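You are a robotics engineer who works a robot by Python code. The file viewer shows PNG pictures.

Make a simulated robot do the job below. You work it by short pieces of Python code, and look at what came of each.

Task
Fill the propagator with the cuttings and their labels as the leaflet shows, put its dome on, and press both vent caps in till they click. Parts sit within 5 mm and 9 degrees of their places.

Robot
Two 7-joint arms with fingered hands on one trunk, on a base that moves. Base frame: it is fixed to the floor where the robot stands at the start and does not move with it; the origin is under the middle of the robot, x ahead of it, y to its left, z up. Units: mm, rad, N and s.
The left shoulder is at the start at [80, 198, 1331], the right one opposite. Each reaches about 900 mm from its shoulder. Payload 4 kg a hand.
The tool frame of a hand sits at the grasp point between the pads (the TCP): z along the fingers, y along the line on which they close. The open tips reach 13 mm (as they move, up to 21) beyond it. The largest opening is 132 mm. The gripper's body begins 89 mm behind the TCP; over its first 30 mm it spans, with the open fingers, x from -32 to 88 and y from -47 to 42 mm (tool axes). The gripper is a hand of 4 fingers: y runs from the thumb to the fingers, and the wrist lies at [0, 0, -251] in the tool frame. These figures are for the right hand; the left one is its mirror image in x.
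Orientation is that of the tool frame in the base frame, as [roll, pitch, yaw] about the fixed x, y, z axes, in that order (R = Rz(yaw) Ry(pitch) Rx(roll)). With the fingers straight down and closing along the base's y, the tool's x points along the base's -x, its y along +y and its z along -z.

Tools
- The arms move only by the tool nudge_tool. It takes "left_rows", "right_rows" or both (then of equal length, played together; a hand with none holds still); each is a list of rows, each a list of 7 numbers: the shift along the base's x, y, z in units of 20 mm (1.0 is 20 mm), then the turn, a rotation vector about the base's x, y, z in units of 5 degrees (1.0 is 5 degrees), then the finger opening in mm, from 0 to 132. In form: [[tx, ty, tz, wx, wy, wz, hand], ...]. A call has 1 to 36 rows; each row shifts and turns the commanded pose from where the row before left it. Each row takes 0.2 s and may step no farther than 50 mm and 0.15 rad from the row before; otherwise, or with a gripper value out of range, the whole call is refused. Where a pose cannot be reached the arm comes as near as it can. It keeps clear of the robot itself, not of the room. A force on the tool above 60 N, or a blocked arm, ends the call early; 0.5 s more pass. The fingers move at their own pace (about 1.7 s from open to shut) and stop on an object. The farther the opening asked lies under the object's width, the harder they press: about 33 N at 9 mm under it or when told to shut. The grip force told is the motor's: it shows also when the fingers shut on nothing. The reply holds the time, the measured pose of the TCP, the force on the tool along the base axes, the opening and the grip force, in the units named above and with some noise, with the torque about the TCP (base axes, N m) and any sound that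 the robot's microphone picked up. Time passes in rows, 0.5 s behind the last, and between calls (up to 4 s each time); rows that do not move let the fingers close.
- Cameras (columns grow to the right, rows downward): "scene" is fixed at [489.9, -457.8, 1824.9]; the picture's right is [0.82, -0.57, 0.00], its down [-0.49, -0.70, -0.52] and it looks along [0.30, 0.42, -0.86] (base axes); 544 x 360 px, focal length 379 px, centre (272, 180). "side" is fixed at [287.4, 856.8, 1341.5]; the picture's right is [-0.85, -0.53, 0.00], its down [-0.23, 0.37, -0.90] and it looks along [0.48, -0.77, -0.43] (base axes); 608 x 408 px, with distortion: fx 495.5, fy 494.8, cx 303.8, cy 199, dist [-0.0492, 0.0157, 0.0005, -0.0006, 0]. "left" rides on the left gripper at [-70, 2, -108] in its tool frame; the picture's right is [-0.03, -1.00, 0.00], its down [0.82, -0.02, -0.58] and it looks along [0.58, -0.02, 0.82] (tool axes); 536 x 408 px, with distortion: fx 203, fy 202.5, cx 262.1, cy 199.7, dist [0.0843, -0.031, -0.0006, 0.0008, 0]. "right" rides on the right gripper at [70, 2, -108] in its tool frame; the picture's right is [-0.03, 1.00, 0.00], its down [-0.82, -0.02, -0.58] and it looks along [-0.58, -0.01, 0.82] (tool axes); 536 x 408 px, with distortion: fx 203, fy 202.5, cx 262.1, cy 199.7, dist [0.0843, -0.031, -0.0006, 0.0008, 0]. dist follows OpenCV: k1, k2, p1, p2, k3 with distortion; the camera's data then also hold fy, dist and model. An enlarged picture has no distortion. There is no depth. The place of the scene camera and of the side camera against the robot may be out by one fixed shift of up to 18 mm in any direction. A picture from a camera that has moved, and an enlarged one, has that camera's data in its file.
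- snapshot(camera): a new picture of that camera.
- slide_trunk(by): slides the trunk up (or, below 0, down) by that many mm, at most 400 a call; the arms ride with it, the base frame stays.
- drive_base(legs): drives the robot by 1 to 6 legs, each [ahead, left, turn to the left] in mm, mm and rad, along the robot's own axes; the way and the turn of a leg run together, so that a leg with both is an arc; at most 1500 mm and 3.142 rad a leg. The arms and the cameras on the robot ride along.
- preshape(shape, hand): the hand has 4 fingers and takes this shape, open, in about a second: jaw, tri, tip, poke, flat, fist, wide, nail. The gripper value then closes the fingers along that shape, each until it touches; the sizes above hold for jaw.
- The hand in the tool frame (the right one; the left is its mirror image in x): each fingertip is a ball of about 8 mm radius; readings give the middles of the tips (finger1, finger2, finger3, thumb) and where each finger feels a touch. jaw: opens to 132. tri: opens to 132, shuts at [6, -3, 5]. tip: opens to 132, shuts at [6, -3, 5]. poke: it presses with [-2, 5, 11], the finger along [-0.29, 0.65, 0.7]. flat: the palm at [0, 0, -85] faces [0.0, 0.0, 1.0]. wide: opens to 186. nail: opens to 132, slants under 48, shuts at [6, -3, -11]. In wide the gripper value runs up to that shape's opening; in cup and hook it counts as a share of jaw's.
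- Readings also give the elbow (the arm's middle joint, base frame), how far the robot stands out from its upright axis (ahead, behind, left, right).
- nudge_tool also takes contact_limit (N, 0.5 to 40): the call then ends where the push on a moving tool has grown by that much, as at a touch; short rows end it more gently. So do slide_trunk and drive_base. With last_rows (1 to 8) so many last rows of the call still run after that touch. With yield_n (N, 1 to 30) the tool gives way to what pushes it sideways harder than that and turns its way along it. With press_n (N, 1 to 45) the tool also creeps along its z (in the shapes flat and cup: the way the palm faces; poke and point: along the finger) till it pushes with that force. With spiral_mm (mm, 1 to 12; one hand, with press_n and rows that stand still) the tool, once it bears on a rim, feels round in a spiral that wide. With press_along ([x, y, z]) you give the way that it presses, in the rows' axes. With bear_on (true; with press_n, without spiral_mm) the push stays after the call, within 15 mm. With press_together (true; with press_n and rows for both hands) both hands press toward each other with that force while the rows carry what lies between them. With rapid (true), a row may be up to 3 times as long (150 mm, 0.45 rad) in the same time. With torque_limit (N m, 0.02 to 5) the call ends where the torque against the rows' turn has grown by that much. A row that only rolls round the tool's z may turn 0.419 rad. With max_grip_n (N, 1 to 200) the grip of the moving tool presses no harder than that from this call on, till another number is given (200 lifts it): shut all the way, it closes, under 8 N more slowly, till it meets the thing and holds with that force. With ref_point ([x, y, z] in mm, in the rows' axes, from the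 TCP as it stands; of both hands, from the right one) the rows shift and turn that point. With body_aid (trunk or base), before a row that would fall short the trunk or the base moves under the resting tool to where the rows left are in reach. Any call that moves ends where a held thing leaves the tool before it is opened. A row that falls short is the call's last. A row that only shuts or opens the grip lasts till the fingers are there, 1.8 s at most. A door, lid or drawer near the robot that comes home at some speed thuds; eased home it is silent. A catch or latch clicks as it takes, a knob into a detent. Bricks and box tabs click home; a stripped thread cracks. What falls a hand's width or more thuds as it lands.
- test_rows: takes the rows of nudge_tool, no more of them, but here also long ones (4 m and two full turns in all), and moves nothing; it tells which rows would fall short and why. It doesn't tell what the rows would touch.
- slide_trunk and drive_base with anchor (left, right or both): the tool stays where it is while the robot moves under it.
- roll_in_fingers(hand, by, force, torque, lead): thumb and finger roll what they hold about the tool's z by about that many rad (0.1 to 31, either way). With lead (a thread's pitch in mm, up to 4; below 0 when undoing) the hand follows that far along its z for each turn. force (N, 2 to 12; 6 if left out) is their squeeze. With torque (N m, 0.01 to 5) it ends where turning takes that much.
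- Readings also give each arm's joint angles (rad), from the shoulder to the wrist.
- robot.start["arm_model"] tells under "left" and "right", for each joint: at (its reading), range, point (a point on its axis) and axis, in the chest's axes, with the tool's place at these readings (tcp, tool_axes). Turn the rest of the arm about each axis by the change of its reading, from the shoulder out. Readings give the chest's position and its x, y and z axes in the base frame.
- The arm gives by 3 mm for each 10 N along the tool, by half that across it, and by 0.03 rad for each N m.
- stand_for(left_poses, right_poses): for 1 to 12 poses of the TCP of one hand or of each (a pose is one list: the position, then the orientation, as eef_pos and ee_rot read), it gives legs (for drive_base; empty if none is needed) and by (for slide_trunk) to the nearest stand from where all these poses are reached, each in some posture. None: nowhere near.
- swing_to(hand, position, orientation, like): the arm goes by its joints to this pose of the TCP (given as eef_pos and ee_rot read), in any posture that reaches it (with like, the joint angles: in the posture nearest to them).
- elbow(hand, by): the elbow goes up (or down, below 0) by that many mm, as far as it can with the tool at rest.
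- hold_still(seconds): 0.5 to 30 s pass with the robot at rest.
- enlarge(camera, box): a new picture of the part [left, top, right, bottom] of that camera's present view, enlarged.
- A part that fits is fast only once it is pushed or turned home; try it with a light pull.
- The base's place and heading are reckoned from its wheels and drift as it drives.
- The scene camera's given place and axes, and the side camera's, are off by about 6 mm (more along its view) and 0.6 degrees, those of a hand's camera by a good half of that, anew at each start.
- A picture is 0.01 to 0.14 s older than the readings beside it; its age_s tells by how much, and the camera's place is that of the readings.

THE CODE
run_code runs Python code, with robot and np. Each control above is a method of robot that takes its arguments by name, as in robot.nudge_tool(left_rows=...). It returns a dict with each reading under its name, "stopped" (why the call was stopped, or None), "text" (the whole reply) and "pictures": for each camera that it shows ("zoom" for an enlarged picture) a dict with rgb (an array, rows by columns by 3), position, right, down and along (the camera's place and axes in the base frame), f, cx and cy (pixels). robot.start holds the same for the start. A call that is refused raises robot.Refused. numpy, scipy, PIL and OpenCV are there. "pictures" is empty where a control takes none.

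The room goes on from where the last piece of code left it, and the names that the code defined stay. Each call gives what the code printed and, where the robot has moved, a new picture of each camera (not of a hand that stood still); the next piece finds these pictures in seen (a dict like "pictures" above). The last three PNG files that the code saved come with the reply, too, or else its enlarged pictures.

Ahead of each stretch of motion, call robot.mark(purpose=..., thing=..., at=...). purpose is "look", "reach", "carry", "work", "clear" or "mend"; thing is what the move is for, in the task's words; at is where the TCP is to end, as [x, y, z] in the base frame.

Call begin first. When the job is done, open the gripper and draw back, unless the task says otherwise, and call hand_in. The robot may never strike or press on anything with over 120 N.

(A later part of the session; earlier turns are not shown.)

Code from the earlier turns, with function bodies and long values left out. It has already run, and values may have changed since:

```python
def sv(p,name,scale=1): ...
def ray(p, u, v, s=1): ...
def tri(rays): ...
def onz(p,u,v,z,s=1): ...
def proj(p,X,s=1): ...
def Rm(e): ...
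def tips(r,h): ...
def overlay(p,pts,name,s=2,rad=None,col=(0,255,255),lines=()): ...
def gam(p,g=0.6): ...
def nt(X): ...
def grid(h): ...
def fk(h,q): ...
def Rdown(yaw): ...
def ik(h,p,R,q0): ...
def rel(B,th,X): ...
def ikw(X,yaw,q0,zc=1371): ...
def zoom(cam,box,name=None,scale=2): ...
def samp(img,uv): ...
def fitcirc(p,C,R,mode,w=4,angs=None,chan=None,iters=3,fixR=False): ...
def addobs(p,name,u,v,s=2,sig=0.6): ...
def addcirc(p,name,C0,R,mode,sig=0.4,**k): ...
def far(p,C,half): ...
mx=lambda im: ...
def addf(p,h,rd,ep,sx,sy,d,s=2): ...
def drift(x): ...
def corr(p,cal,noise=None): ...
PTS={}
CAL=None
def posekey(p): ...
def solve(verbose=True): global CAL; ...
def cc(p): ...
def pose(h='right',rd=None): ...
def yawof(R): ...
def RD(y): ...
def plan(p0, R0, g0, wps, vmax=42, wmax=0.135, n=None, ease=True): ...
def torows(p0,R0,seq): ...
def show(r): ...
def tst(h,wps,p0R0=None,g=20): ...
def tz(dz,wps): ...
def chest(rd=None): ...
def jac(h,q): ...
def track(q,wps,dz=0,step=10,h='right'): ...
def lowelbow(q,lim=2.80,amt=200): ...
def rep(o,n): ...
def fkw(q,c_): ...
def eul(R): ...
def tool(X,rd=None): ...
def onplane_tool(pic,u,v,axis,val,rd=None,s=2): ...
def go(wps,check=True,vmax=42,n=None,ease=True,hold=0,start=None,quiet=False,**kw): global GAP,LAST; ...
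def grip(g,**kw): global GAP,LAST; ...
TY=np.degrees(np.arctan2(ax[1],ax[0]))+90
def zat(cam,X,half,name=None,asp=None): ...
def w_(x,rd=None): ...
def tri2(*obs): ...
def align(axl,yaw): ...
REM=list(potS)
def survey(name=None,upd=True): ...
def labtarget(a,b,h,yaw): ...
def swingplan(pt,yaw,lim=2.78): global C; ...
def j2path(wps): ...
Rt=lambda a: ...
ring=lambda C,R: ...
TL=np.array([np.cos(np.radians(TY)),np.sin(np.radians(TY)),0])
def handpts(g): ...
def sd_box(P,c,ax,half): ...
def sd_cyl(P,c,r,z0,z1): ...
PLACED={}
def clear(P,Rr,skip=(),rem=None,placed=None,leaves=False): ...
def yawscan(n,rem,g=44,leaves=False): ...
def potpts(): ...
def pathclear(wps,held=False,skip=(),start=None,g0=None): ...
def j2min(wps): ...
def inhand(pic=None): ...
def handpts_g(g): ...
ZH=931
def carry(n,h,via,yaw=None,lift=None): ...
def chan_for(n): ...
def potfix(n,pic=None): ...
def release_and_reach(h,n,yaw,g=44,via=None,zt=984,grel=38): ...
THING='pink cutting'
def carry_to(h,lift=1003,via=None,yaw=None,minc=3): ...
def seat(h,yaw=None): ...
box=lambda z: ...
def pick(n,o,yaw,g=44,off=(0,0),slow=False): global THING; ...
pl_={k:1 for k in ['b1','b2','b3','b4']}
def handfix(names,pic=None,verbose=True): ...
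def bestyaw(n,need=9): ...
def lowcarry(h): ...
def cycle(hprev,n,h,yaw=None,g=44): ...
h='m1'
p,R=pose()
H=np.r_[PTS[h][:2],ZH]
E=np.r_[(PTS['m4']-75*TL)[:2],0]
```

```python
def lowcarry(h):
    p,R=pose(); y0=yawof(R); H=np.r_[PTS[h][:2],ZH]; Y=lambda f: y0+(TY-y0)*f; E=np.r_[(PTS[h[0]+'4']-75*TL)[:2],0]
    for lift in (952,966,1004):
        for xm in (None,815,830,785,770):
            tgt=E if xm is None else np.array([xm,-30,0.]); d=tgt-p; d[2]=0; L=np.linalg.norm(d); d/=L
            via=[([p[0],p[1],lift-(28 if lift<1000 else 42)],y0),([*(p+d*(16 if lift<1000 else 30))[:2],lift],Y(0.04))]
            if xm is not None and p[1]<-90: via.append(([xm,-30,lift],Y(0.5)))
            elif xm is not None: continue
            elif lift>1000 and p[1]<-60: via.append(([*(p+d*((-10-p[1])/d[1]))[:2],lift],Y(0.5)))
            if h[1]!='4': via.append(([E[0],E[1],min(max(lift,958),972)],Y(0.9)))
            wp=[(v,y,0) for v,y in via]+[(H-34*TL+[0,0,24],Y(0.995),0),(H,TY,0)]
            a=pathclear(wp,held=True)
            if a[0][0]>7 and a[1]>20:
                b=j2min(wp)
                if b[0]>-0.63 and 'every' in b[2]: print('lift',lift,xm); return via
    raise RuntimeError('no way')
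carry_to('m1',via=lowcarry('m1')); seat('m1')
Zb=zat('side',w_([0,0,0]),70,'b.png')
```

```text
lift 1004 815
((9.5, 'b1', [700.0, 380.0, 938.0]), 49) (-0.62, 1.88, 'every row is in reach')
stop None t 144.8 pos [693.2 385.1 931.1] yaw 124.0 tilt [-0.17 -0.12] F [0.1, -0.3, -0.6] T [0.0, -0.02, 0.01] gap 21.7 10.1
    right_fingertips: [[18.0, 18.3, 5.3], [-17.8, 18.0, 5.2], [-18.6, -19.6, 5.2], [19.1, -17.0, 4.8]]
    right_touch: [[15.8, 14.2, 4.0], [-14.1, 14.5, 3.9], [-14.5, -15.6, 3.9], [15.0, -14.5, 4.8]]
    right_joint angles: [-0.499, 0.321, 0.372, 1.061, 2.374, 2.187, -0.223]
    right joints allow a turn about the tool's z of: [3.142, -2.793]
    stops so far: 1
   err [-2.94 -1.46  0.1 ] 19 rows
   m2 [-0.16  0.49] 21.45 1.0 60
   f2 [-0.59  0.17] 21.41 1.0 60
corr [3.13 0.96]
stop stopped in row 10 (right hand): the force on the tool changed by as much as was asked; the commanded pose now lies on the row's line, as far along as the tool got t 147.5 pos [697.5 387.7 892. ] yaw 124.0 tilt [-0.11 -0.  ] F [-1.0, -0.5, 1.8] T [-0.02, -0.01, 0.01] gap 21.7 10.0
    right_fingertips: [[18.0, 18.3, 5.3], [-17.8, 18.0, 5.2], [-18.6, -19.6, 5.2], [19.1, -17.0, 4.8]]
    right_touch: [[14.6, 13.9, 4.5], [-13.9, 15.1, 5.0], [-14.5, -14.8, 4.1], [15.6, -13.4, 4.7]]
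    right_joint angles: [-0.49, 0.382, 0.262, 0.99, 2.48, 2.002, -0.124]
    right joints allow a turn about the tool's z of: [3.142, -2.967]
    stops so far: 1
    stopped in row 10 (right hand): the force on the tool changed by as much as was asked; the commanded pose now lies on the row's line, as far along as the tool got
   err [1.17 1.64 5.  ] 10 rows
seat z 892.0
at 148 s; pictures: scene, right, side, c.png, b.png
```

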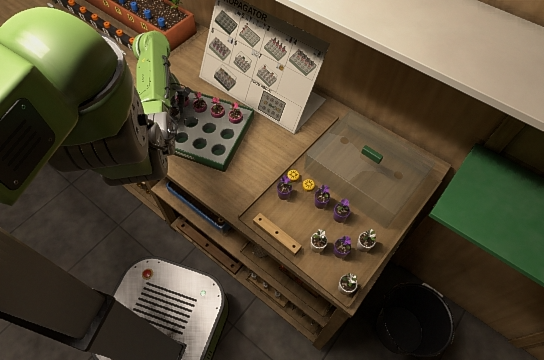

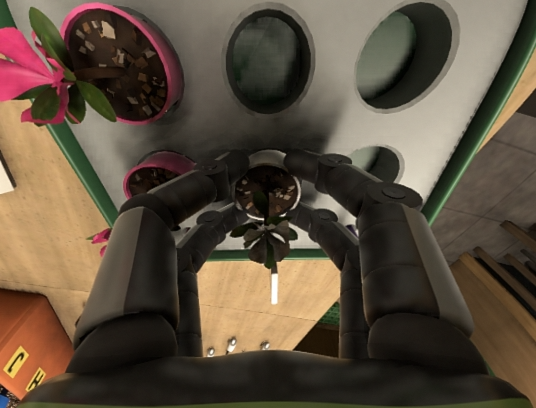

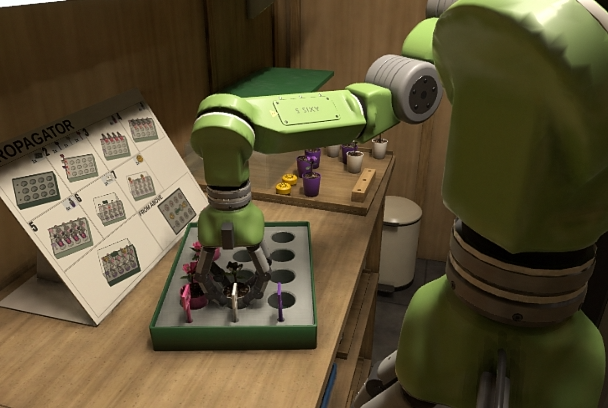

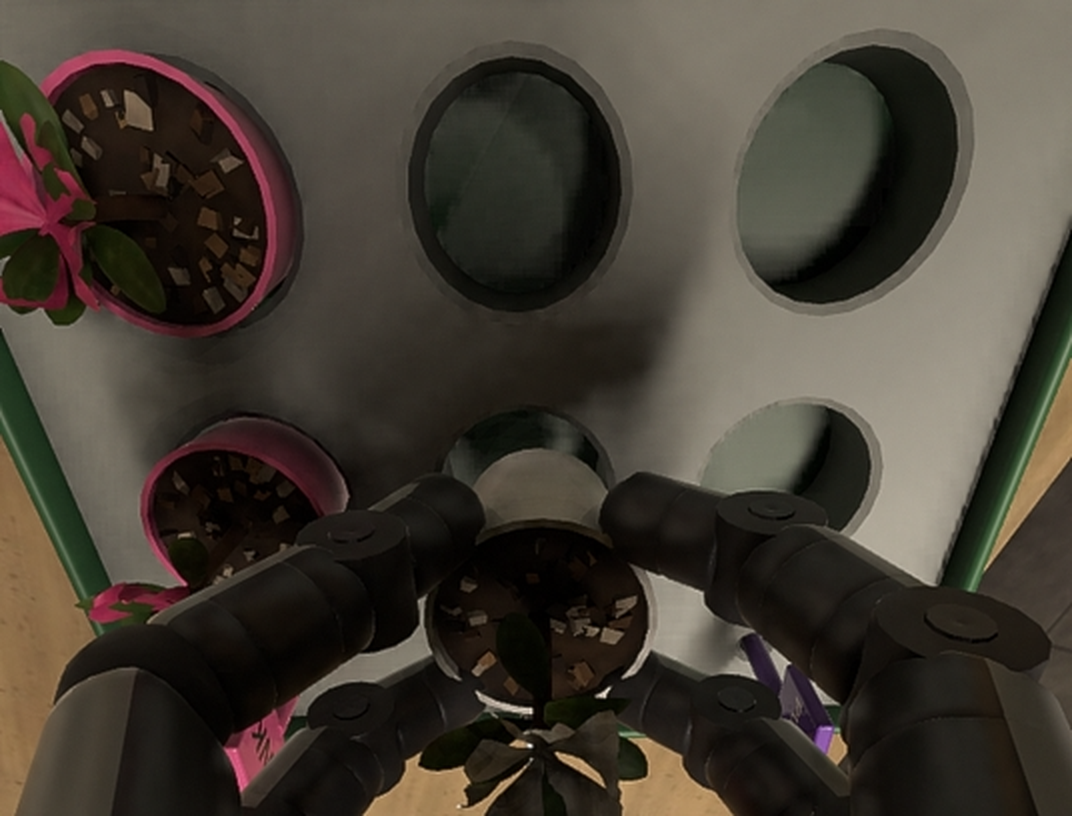

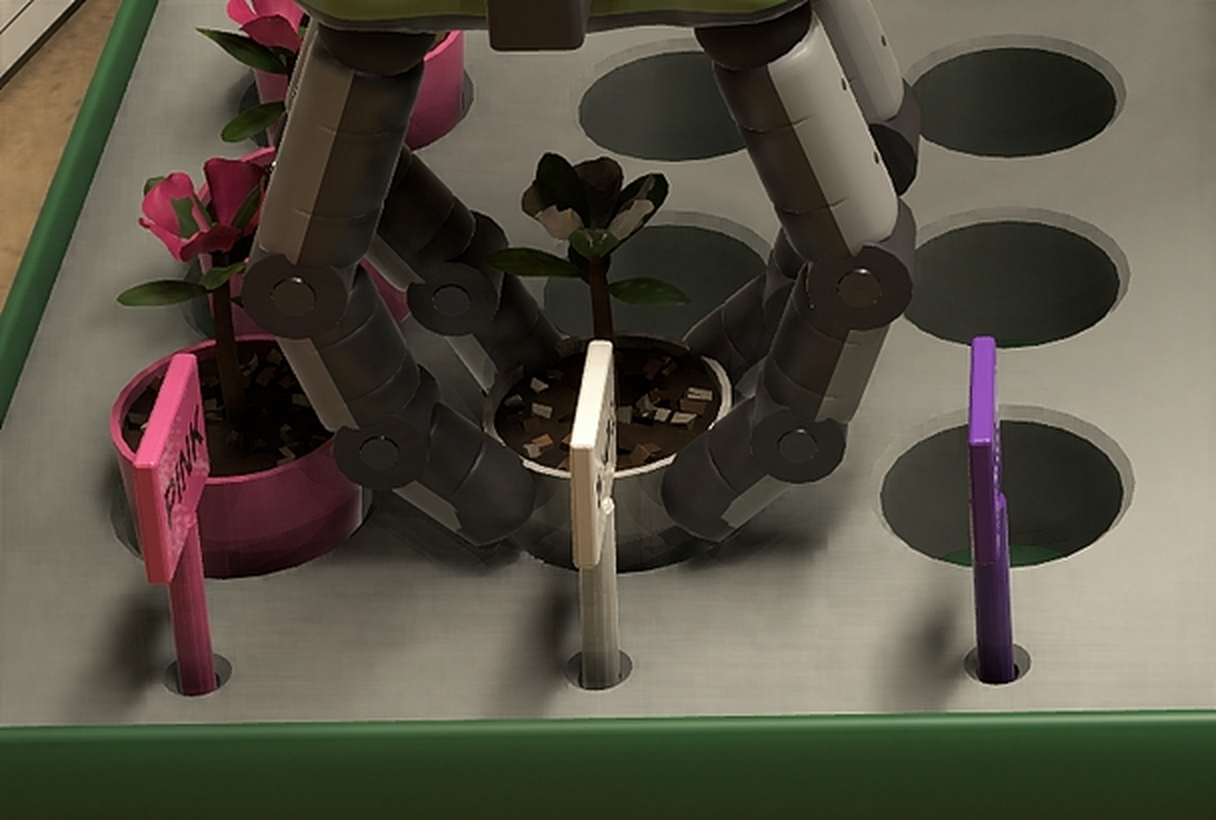

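```python
cycle('m1','W2','m2')
Zb=zat('side',w_([0,0,0]),70,'b.png'); sv(seen['right'] if False else robot.snapshot(camera='scene')['pictures']['scene'],'a.png',1)
```

```text
yaw W2 123.90875720042004 (np.float64(20.362768306274365), 'V4')
survey {'V1': (0.1, 0.85), 'V2': (0.1, 0.98), 'V3': (0.5, 0.96), 'W2': (0.1, 0.96), 'V4': (0.4, 0.93), 'W3': (0.1, 0.98), 'W4': (0.1, 1.0)}
stop None t 148.7 pos [697.1 387.8 892.2] yaw 124.0 tilt [-0.11 -0.  ] F [0.5, 0.2, -0.2] T [-0.01, 0.01, -0.01] gap 36.4 0.0
    right_mean force: [-0.39, -0.52, 0.44]
    right_fingertips: [[17.4, 26.2, 5.9], [-17.7, 27.2, 4.7], [-17.5, -25.6, 4.5], [18.4, -26.5, 5.4]]
    right_joint angles: [-0.492, 0.38, 0.264, 0.993, 2.478, 2.002, -0.124]
    right joints allow a turn about the tool's z of: [3.142, -2.967]
    stops so far: 1
((1.5, 'b1', [697.0, 388.0, 902.0]), 112) (-0.58, 1.96, 'every row is in reach')
stop None t 153.4 pos [ 809.3 -222.8  964.9] yaw 123.8 tilt [0.09 0.13] F [-0.7, -0.1, 0.9] T [0.01, -0.02, 0.0] gap 43.8 0.0
    right_fingertips: [[17.8, 29.0, 4.3], [-17.4, 28.9, 4.9], [-18.2, -30.4, 4.9], [17.6, -30.0, 5.2]]
    right_joint angles: [1.094, -0.424, 1.045, 1.253, 2.243, 2.389, -1.95]
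    right joints allow a turn about the tool's z of: [5.236, -1.222]
    stops so far: 1
   err [ 0.67  0.35 -3.1 ] 19 rows
potfix W2 [ 0.57 -1.16] R 20.55 inl 1.00 51 tool [ 1.27  1.1  68.58]
stop None t 154.7 pos [ 809.3 -224.8  898.6] yaw 123.8 tilt [-0.07  0.16] F [0.3, -0.1, -0.3] T [-0.01, 0.03, -0.02] gap 43.8 0.0
    right_fingertips: [[17.8, 29.0, 4.3], [-17.4, 28.9, 4.9], [-18.2, -30.4, 4.9], [17.6, -30.0, 5.2]]
    right_joint angles: [1.1, -0.34, 0.827, 1.236, 2.407, 2.138, -1.791]
    right joints allow a turn about the tool's z of: [4.887, -1.222]
    stops so far: 1
   err [ 0.1  -0.49  1.6 ] 5 rows
stop None t 156.0 pos [ 809.3 -224.9  899. ] yaw 123.8 tilt [0.09 0.13] F [-0.1, 0.8, 0.3] T [0.04, -0.02, -0.01] gap 25.1 7.1
    right_mean force: [-0.04, -0.22, 0.18]
    right_fingertips: [[17.9, 18.1, 4.6], [-18.3, 20.2, 5.2], [-18.3, -20.3, 5.1], [17.7, -20.1, 5.0]]
    right_touch: [[14.6, 14.2, 4.9], [-15.0, 15.1, 4.9], [-15.3, -15.7, 5.1], [12.0, -16.0, 4.2]]
    right_joint angles: [1.1, -0.342, 0.829, 1.237, 2.407, 2.138, -1.791]
    right joints allow a turn about the tool's z of: [4.887, -1.222]
    stops so far: 1
lift 1004 None
((9.5, 'b2', [736.0, 327.0, 938.0]), 50) (-0.53, 1.99, 'every row is in reach')
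stop None t 161.1 pos [732.8 332.9 933.4] yaw 123.8 tilt [-0.07 -0.46] F [0.0, 0.4, -0.4] T [0.03, -0.01, 0.01] gap 24.2 6.7
    right_fingertips: [[18.4, 16.3, 5.3], [-18.3, 20.2, 5.2], [-18.3, -20.3, 5.1], [18.0, -19.6, 4.2]]
    right_touch: [[15.0, 13.3, 4.0], [-15.1, 14.4, 4.4], [-14.8, -16.0, 3.7], [14.4, -14.7, 3.5]]
    right_joint angles: [-0.379, 0.202, 0.442, 1.15, 2.327, 2.257, -0.387]
    right joints allow a turn about the tool's z of: [3.316, -2.793]
    stops so far: 1
   err [ 1.13 -0.53  2.4 ] 19 rows
   m3 [ 0.89 -0.58] 21.2 1.0 60
   f3 [ 1.02 -0.41] 21.2 1.0 60
corr [ 0.39 -0.8 ]
stop stopped in row 10 (right hand): the force on the tool changed by as much as was asked; the commanded pose now lies on the row's line, as far along as the tool got t 163.7 pos [732.6 332.7 893.5] yaw 123.8 tilt [-0.15  0.38] F [-0.3, -0.6, 0.3] T [0.01, -0.01, -0.05] gap 24.1 8.7
    right_fingertips: [[18.4, 16.3, 5.3], [-17.5, 19.1, 5.2], [-18.3, -20.3, 5.1], [19.0, -17.7, 4.5]]
    right_touch: [[15.9, 13.2, 3.8], [-15.6, 15.3, 4.5], [-14.6, -15.9, 4.4], [14.6, -15.5, 4.1]]
    right_joint angles: [-0.372, 0.222, 0.346, 1.127, 2.44, 2.08, -0.286]
    right joints allow a turn about the tool's z of: [3.316, -2.793]
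    stops so far: 1
    stopped in row 10 (right hand): the force on the tool changed by as much as was asked; the commanded pose now lies on the row's line, as far along as the tool got
   err [-0.59  0.6   6.5 ] 10 rows
seat z 893.5
at 164 s; pictures: scene, right, side, c.png, b.png, a.png
```

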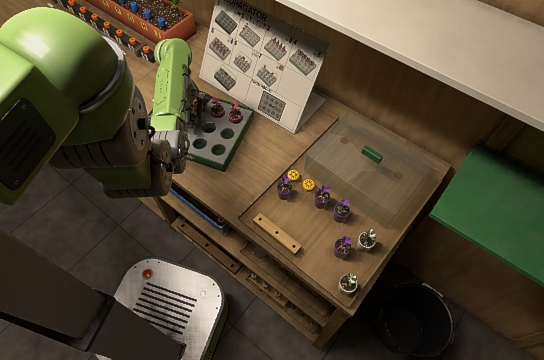

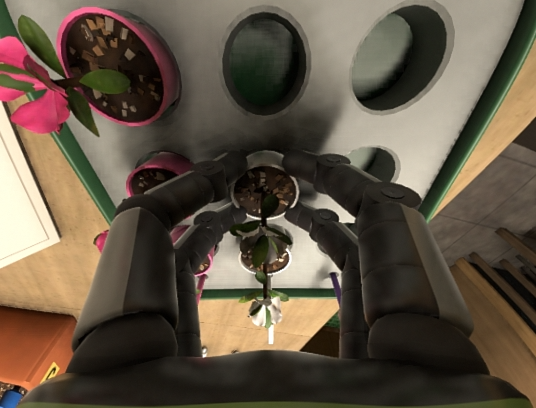

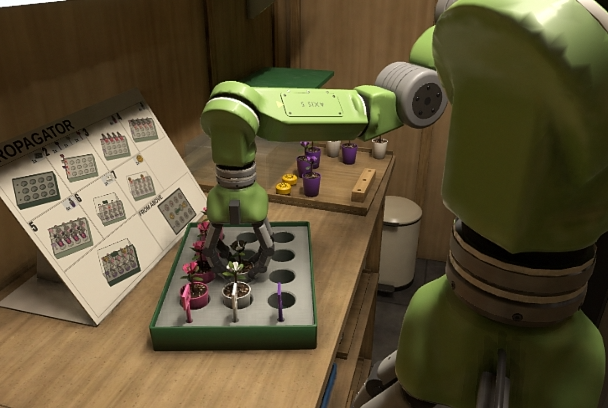

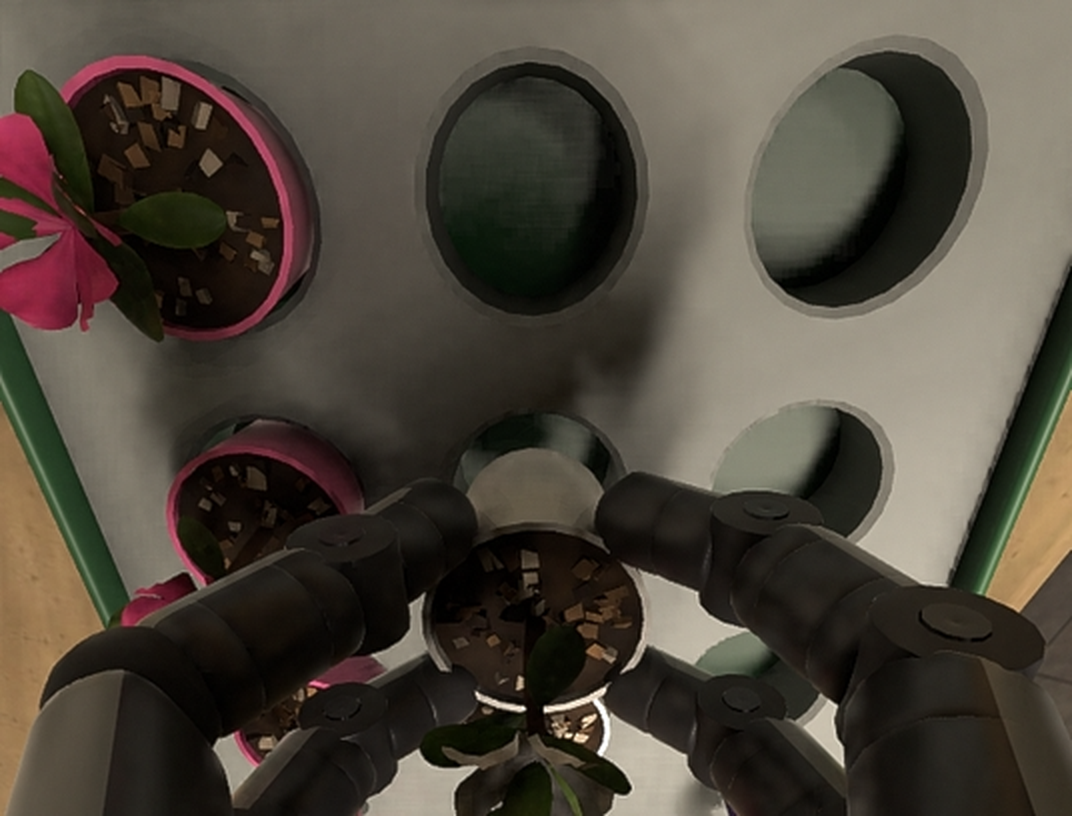

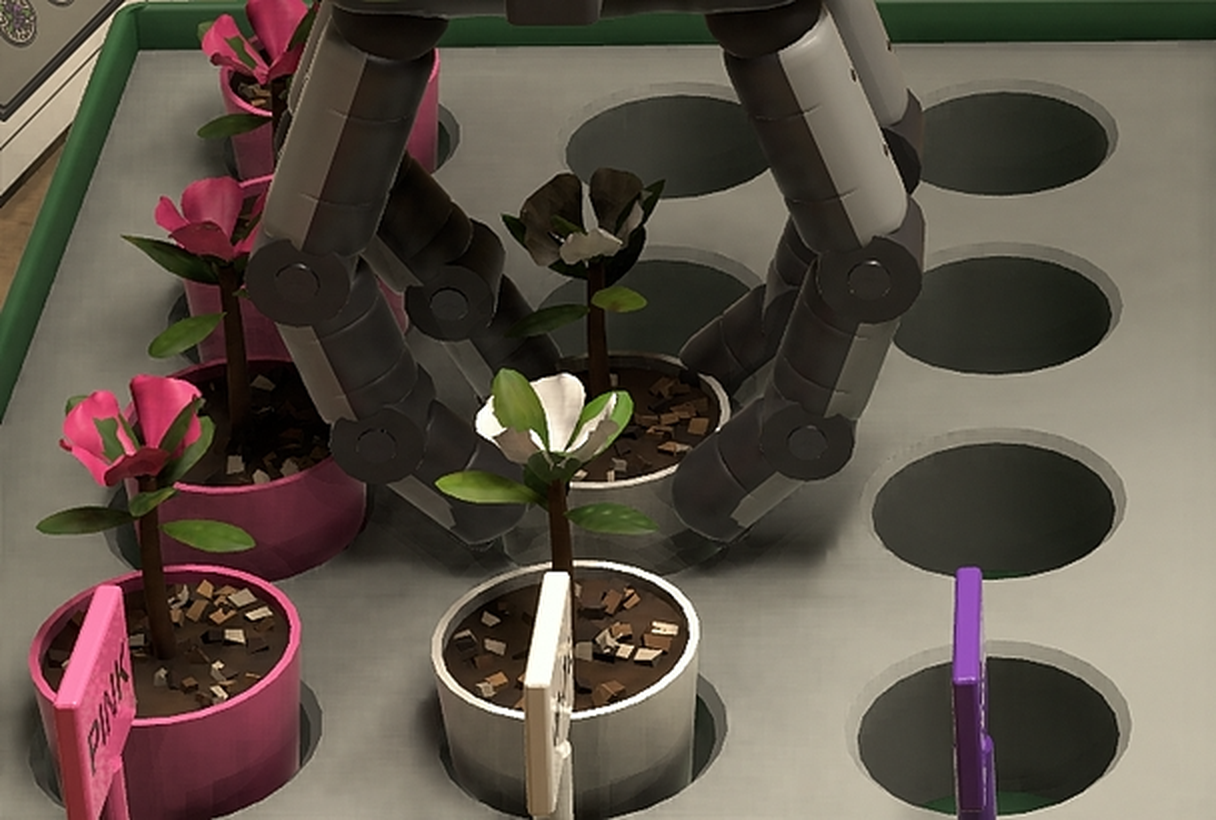

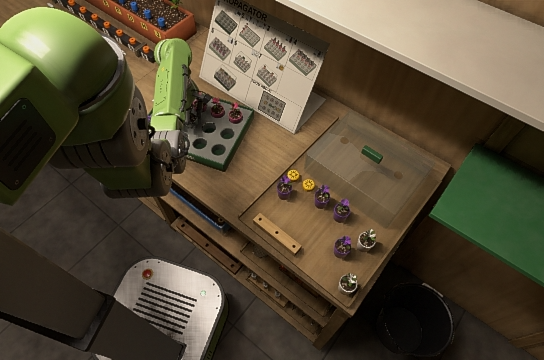

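```python
import inspect
def pick(n,o,yaw,g=44,off=(0,0),slow=False):
    global THING
    THING={'P':'pink','W':'white','V':'purple'}[n[0]]+' cutting'
    c=np.r_[o[0][:2]+off,896.2]; assert o[2]>0.65 and np.linalg.norm(o[0][:2]-PTS[n][:2])<4.5 and abs(o[1]-20.9)<0.9
    r=go([(c+[0,0,52],yaw,g),(c+[0,0,12],yaw,g),(c,yaw,g)],vmax=12 if slow else 20)
    assert not r['stopped'] and abs(r['right_contact_force'][2])<3 and 'right_touch' not in r['text']
    r=grip(0,max_grip_n=10)
    assert 19<r['right_finger_gap']<31 and r['text'].split('right_touch:')[1].split('\n')[0].count('[')==5
    REM.remove(n)
def release_and_reach(h,n,yaw,g=44,via=None,zt=984,grel=38):
    survey()
    p,R=pose(); c=PTS[n]; y0=yawof(R); Y=lambda f: y0+(yaw-y0)*f
    d=np.r_[c[:2]-p[:2],0]; L=np.linalg.norm(d); d/=L
    mid=p+d*L*0.55; rr_=mid[:2]-[485,-68]; mid[:2]=[485,-68]+rr_*max(1,350/np.linalg.norm(rr_))
    wp=[([p[0],p[1],p[2]+52],y0,grel),([*(p+d*28)[:2],zt-8],Y(0.04),grel),([*mid[:2],zt+2],Y(0.58),g),([*(c-d*35)[:2],zt-3],Y(0.98),g),([c[0],c[1],969],yaw,g)]
    PLACED[h]=True
    a=pathclear(wp,skip=(h,'rim'),g0=grel); b=j2min(wp); print(a,b)
    assert a[0][0]>-0.5 and a[1]>10 and b[0]>-0.66 and b[1]<2.9 and 'every' in b[2]
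    robot.mark(purpose='clear',thing=THING,at=(pose()[0]+[0,0,70]).tolist())
    grip(grel)
    robot.mark(purpose='reach',thing={'P':'pink','W':'white','V':'purple'}[n[0]]+' cutting',at=[c[0],c[1],896])
    r=go(wp); assert not r['stopped']
    return potfix(n)
cycle('m2','W4','m3')
Zb=zat('side',w_([0,0,0]),80,'b.png')
```

```text
yaw W4 123.90875720042004 (np.float64(18.933068905237878), 'V4')
survey {'V1': (0.1, 0.87), 'V2': (0.1, 0.98), 'V3': (0.5, 0.96), 'V4': (0.5, 0.9), 'W3': (0.1, 0.98), 'W4': (0.1, 1.0)}
((2.5, 'b2', [733.0, 333.0, 905.0]), 107) (-0.48, 2.2, 'every row is in reach')
stop None t 164.9 pos [732.2 333.  893.7] yaw 123.8 tilt [-0.05  0.45] F [0.4, 0.5, 0.8] T [0.04, -0.01, -0.01] gap 33.9 0.1
    right_mean force: [0.08, -0.04, -0.17]
    right_fingertips: [[17.9, 21.9, 5.5], [-17.9, 24.6, 5.7], [-18.7, -26.2, 5.2], [18.7, -24.4, 4.2]]
    right_joint angles: [-0.374, 0.223, 0.346, 1.127, 2.44, 2.08, -0.284]
    right joints allow a turn about the tool's z of: [3.316, -2.793]
    stops so far: 1
stop None t 169.7 pos [ 797.6 -352.3  967.7] yaw 123.9 tilt [ 0.08 -0.29] F [0.3, -0.1, -0.7] T [0.0, -0.02, -0.03] gap 43.4 0.0
    right_fingertips: [[17.6, 29.7, 4.7], [-17.6, 30.5, 5.4], [-18.4, -29.5, 4.4], [17.6, -29.6, 5.4]]
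    right_joint angles: [1.382, -0.162, 0.974, 1.025, 2.29, 2.316, -2.187]
    right joints allow a turn about the tool's z of: [5.411, -0.873]
    stops so far: 1
   err [-0.06 -0.99 -1.3 ] 21 rows
potfix W4 [ 0.35 -0.67] R 20.62 inl 1.00 55 tool [-0.39 -0.64 71.39]
stop None t 172.1 pos [ 799.5 -351.1  896.1] yaw 123.9 tilt [-0.12  0.12] F [0.0, 0.0, -0.6] T [0.01, -0.01, 0.0] gap 43.4 0.1
    right_fingertips: [[17.6, 29.7, 4.7], [-17.6, 30.5, 5.4], [-18.4, -29.5, 4.4], [17.6, -29.6, 5.4]]
    right_joint angles: [1.379, -0.091, 0.759, 1.004, 2.449, 2.061, -2.028]
    right joints allow a turn about the tool's z of: [5.061, -1.047]
    stops so far: 1
   err [ 1.49  0.88 -0.1 ] 6 rows
stop None t 173.4 pos [ 799.2 -350.8  896.3] yaw 123.9 tilt [-0.16  0.17] F [0.1, -0.5, -0.7] T [0.01, -0.03, -0.02] gap 24.7 7.3
    right_mean force: [-0.15, 0.07, -0.06]
    right_fingertips: [[18.3, 20.4, 4.8], [-17.8, 19.4, 5.4], [-17.6, -17.4, 5.2], [18.7, -18.0, 5.6]]
    right_touch: [[14.9, 15.0, 4.2], [-14.2, 14.8, 4.3], [-15.2, -14.1, 5.0], [13.9, -15.2, 3.8]]
    right_joint angles: [1.377, -0.093, 0.761, 1.005, 2.449, 2.063, -2.026]
    right joints allow a turn about the tool's z of: [5.061, -1.047]
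    stops so far: 1
lift 1004 None
((9.6, 'b3', [772.0, 274.0, 938.0]), 51) (-0.52, 2.23, 'every row is in reach')
stop None t 178.5 pos [766.7 278.6 933.5] yaw 124.0 tilt [ 0.07 -0.16] F [0.0, 0.2, -0.3] T [-0.01, 0.0, -0.02] gap 23.0 9.9
    right_fingertips: [[17.9, 19.0, 4.1], [-18.7, 18.5, 3.2], [-17.6, -17.4, 5.2], [19.6, -18.0, 5.0]]
    right_touch: [[15.3, 13.8, 4.5], [-14.5, 14.0, 3.7], [-14.9, -13.6, 4.4], [15.4, -14.7, 3.6]]
    right_joint angles: [-0.248, 0.073, 0.538, 1.203, 2.311, 2.281, -0.536]
    right joints allow a turn about the tool's z of: [3.491, -2.618]
    stops so far: 1
   err [-0.51 -1.78  2.5 ] 20 rows
   m4 [0.97 0.54] 21.23 1.0 60
   f4 [1.12 0.54] 21.21 1.0 60
corr [2.11 1.5 ]
stop stopped in row 10 (right hand): the force on the tool changed by as much as was asked; the commanded pose now lies on the row's line, as far along as the tool got t 181.2 pos [768.3 280.7 889.7] yaw 124.0 tilt [ 0.1  -0.21] F [-0.3, 0.3, -0.6] T [-0.01, -0.01, 0.03] gap 22.7 9.8
    right_fingertips: [[17.9, 19.0, 4.1], [-18.7, 18.5, 3.2], [-17.6, -17.4, 5.2], [19.2, -16.6, 3.7]]
    right_touch: [[15.1, 15.3, 4.5], [-14.6, 13.0, 3.5], [-15.2, -14.0, 4.9], [15.8, -14.0, 4.7]]
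    right_joint angles: [-0.246, 0.124, 0.419, 1.157, 2.424, 2.098, -0.424]
    right joints allow a turn about the tool's z of: [3.491, -2.618]
    stops so far: 1
    stopped in row 10 (right hand): the force on the tool changed by as much as was asked; the commanded pose now lies on the row's line, as far along as the tool got
   err [-0.51  0.6   2.7 ] 10 rows
seat z 889.7
at 181 s; pictures: scene, right, side, c.png, b.png
```

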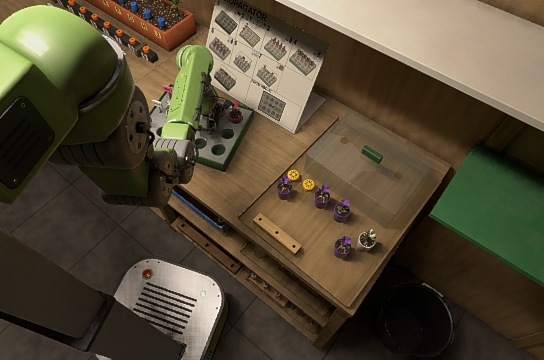

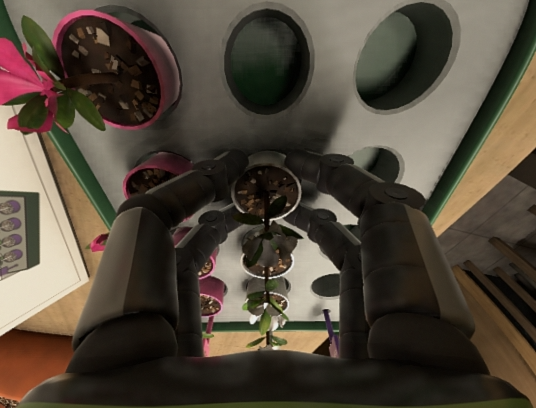

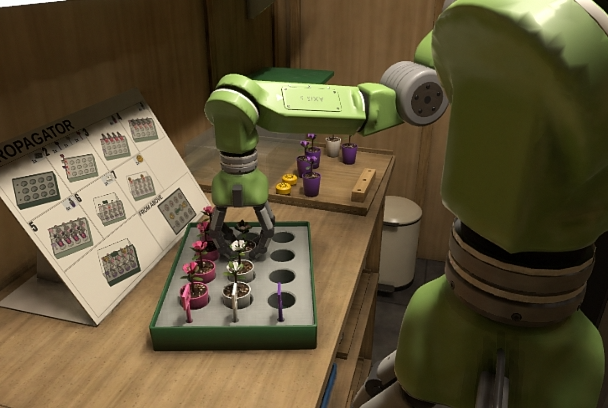

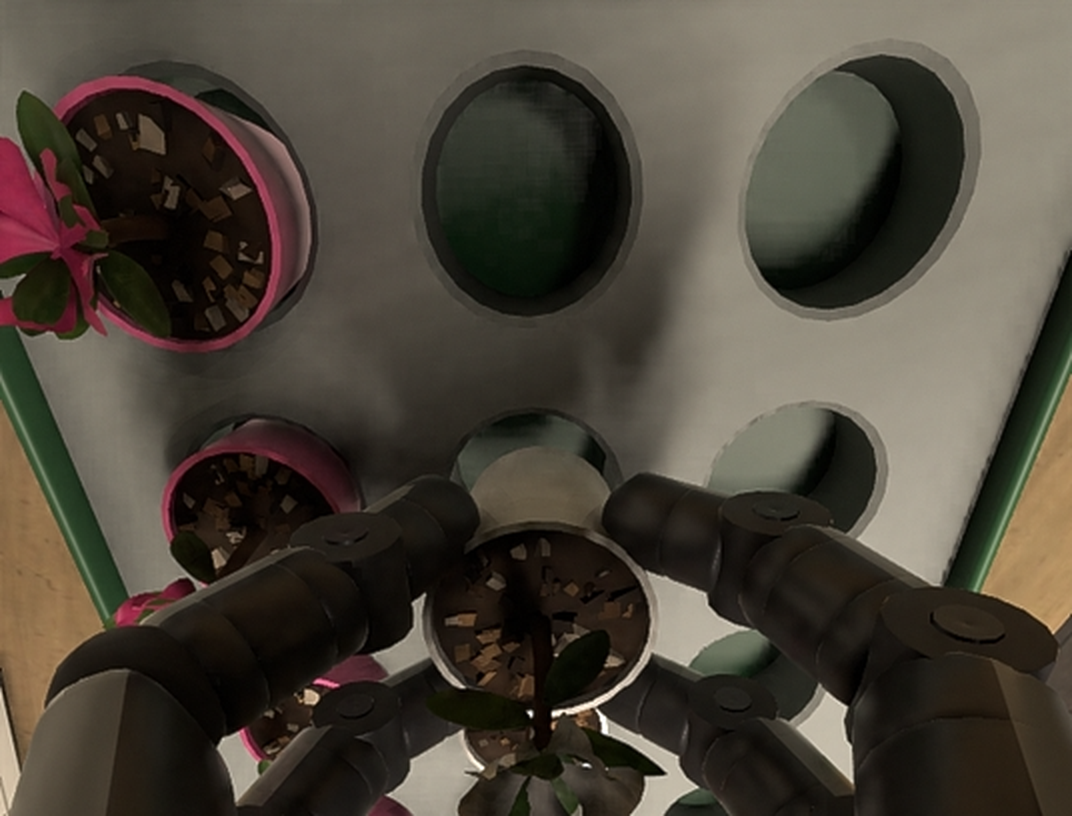

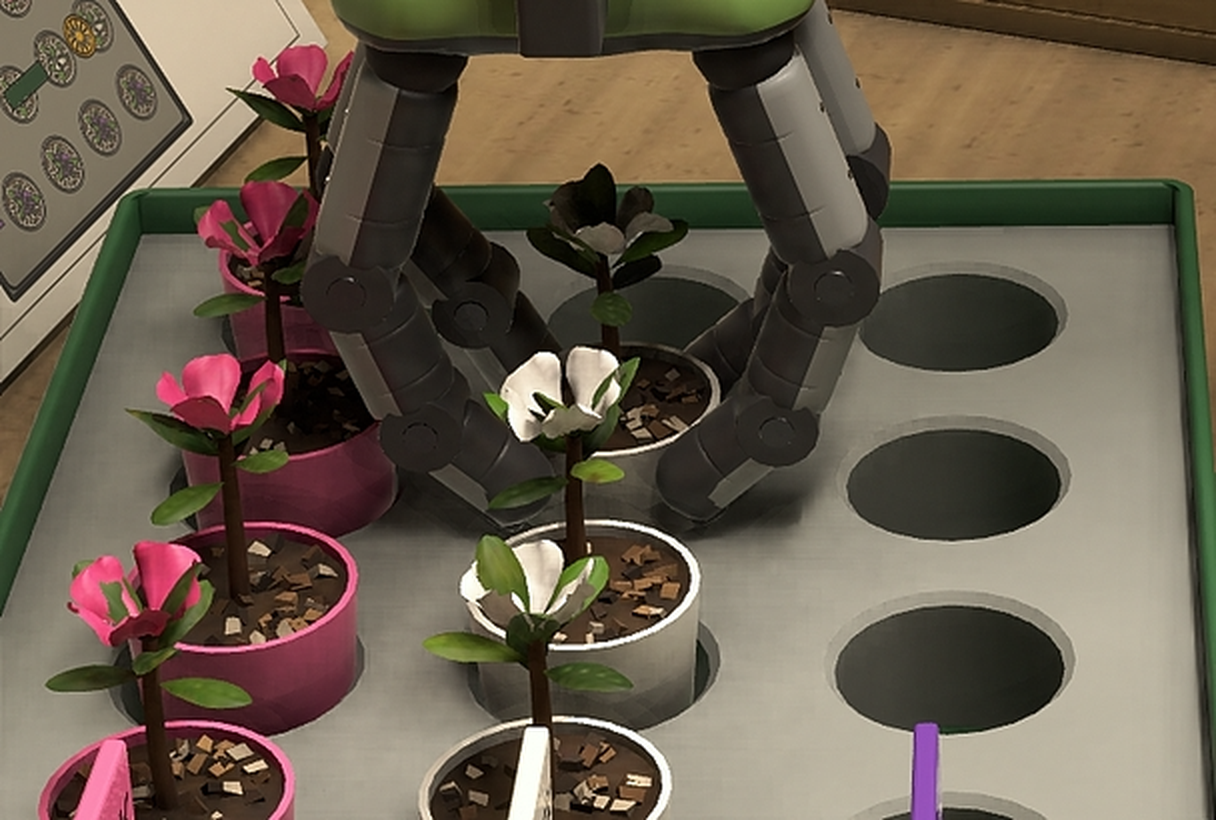

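```python
cycle('m3','W3','m4')
Zb=zat('side',w_([0,0,0]),90,'b.png')
```

```text
yaw W3 130 (np.float64(9.444935477478463), 'V4')
survey {'V1': (0.1, 0.85), 'V2': (0.1, 0.98), 'V3': (0.5, 0.98), 'V4': (0.5, 0.89), 'W3': (0.1, 0.98)}
((1.8, 'b3', [768.0, 281.0, 899.0]), 94) (-0.4, 1.99, 'every row is in reach')
stop None t 183.0 pos [767.3 280.8 891. ] yaw 124.0 tilt [ 0.07 -0.16] F [0.3, 0.4, -0.9] T [0.0, 0.01, -0.03] gap 37.4 0.1
    right_mean force: [-0.11, 0.14, -0.09]
    right_fingertips: [[18.7, 26.2, 5.0], [-17.7, 25.9, 5.4], [-17.9, -26.1, 5.3], [19.5, -25.6, 4.8]]
    right_joint angles: [-0.246, 0.126, 0.417, 1.155, 2.426, 2.093, -0.421]
    right joints allow a turn about the tool's z of: [3.316, -2.618]
    stops so far: 1
stop None t 187.2 pos [ 913.5 -294.3  969. ] yaw 129.6 tilt [0.09 0.22] F [0.2, 0.5, 0.4] T [0.0, 0.01, -0.01] gap 44.5 0.0
    right_fingertips: [[18.4, 28.6, 4.7], [-17.4, 29.2, 5.3], [-17.6, -29.5, 5.0], [18.8, -30.0, 4.8]]
    right_joint angles: [1.131, 0.145, 0.777, 0.859, 2.353, 2.227, -1.977]
    right joints allow a turn about the tool's z of: [5.061, -1.047]
    stops so far: 1
   err [ 1.89 -1.14  0.  ] 18 rows
potfix W3 [ 0.78 -0.77] R 20.75 inl 0.98 58 tool [-0.85  0.88 72.69]
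stop None t 189.7 pos [ 912.4 -292.   893.7] yaw 130.1 tilt [-0.03  0.27] F [0.2, 0.5, -0.1] T [0.0, 0.06, 0.01] gap 44.5 0.1
    right_fingertips: [[18.4, 28.6, 4.7], [-17.4, 29.2, 5.3], [-17.6, -29.5, 5.0], [18.8, -30.0, 4.8]]
    right_joint angles: [1.129, 0.201, 0.572, 0.831, 2.505, 1.962, -1.834]
    right joints allow a turn about the tool's z of: [4.887, -1.222]
    stops so far: 1
   err [ 0.01  1.93 -2.5 ] 6 rows
stop None t 191.4 pos [ 912.1 -292.2  893.4] yaw 130.1 tilt [-0.03  0.27] F [0.0, 0.2, 0.2] T [-0.01, 0.01, 0.03] gap 24.1 10.0
    right_mean force: [0.09, -0.02, 0.08]
    right_fingertips: [[18.4, 20.1, 4.3], [-18.5, 14.5, 2.7], [-17.9, -14.3, 3.7], [18.7, -19.1, 4.9]]
    right_touch: [[16.7, 16.5, 3.7], [-14.3, 11.3, 6.2], [-14.7, -12.7, 3.4], [16.2, -16.3, 3.2]]
    right_joint angles: [1.131, 0.201, 0.574, 0.831, 2.505, 1.963, -1.834]
    right joints allow a turn about the tool's z of: [4.887, -1.222]
    stops so far: 1
lift 1004 None
((8.7, 'b4', [807.0, 222.0, 937.0]), 63) (-0.28, 2.03, 'every row is in reach')
stop None t 196.0 pos [803.6 225.8 932.6] yaw 124.1 tilt [-0.09 -0.13] F [-0.2, -0.1, 0.1] T [0.05, 0.01, 0.01] gap 23.9 9.8
    right_fingertips: [[18.4, 20.1, 4.3], [-18.1, 15.8, 3.2], [-17.9, -14.3, 3.7], [18.8, -19.0, 4.4]]
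    right_touch: [[15.9, 15.7, 3.4], [-14.4, 12.1, 4.4], [-14.1, -11.0, 3.4], [16.1, -15.3, 4.3]]
    right_joint angles: [-0.101, 0.026, 0.56, 1.236, 2.3, 2.3, -0.696]
    right joints allow a turn about the tool's z of: [3.665, -2.443]
    stops so far: 1
   err [ 0.84 -1.46  1.6 ] 17 rows
corr [0.22 1.14]
stop stopped in row 10 (right hand): the force on the tool changed by as much as was asked; the commanded pose now lies on the row's line, as far along as the tool got t 198.9 pos [802.7 226.9 887.6] yaw 124.1 tilt [-0.09 -0.13] F [-1.2, 1.0, -0.6] T [0.01, 0.01, -0.01] gap 25.4 9.8
    right_fingertips: [[18.4, 20.1, 4.3], [-18.1, 15.8, 3.2], [-17.9, -14.3, 3.7], [18.8, -19.0, 4.4]]
    right_touch: [[16.1, 15.6, 3.9], [-15.1, 12.0, 4.4], [-14.9, -12.2, 4.3], [16.4, -14.7, 2.5]]
    right_joint angles: [-0.105, 0.066, 0.442, 1.201, 2.416, 2.115, -0.579]
    right joints allow a turn about the tool's z of: [3.491, -2.443]
    stops so far: 1
    stopped in row 10 (right hand): the force on the tool changed by as much as was asked; the commanded pose now lies on the row's line, as far along as the tool got
   err [-1.12 -0.04  0.6 ] 10 rows
seat z 887.6
at 199 s; pictures: scene, right, side, c.png, b.png
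```

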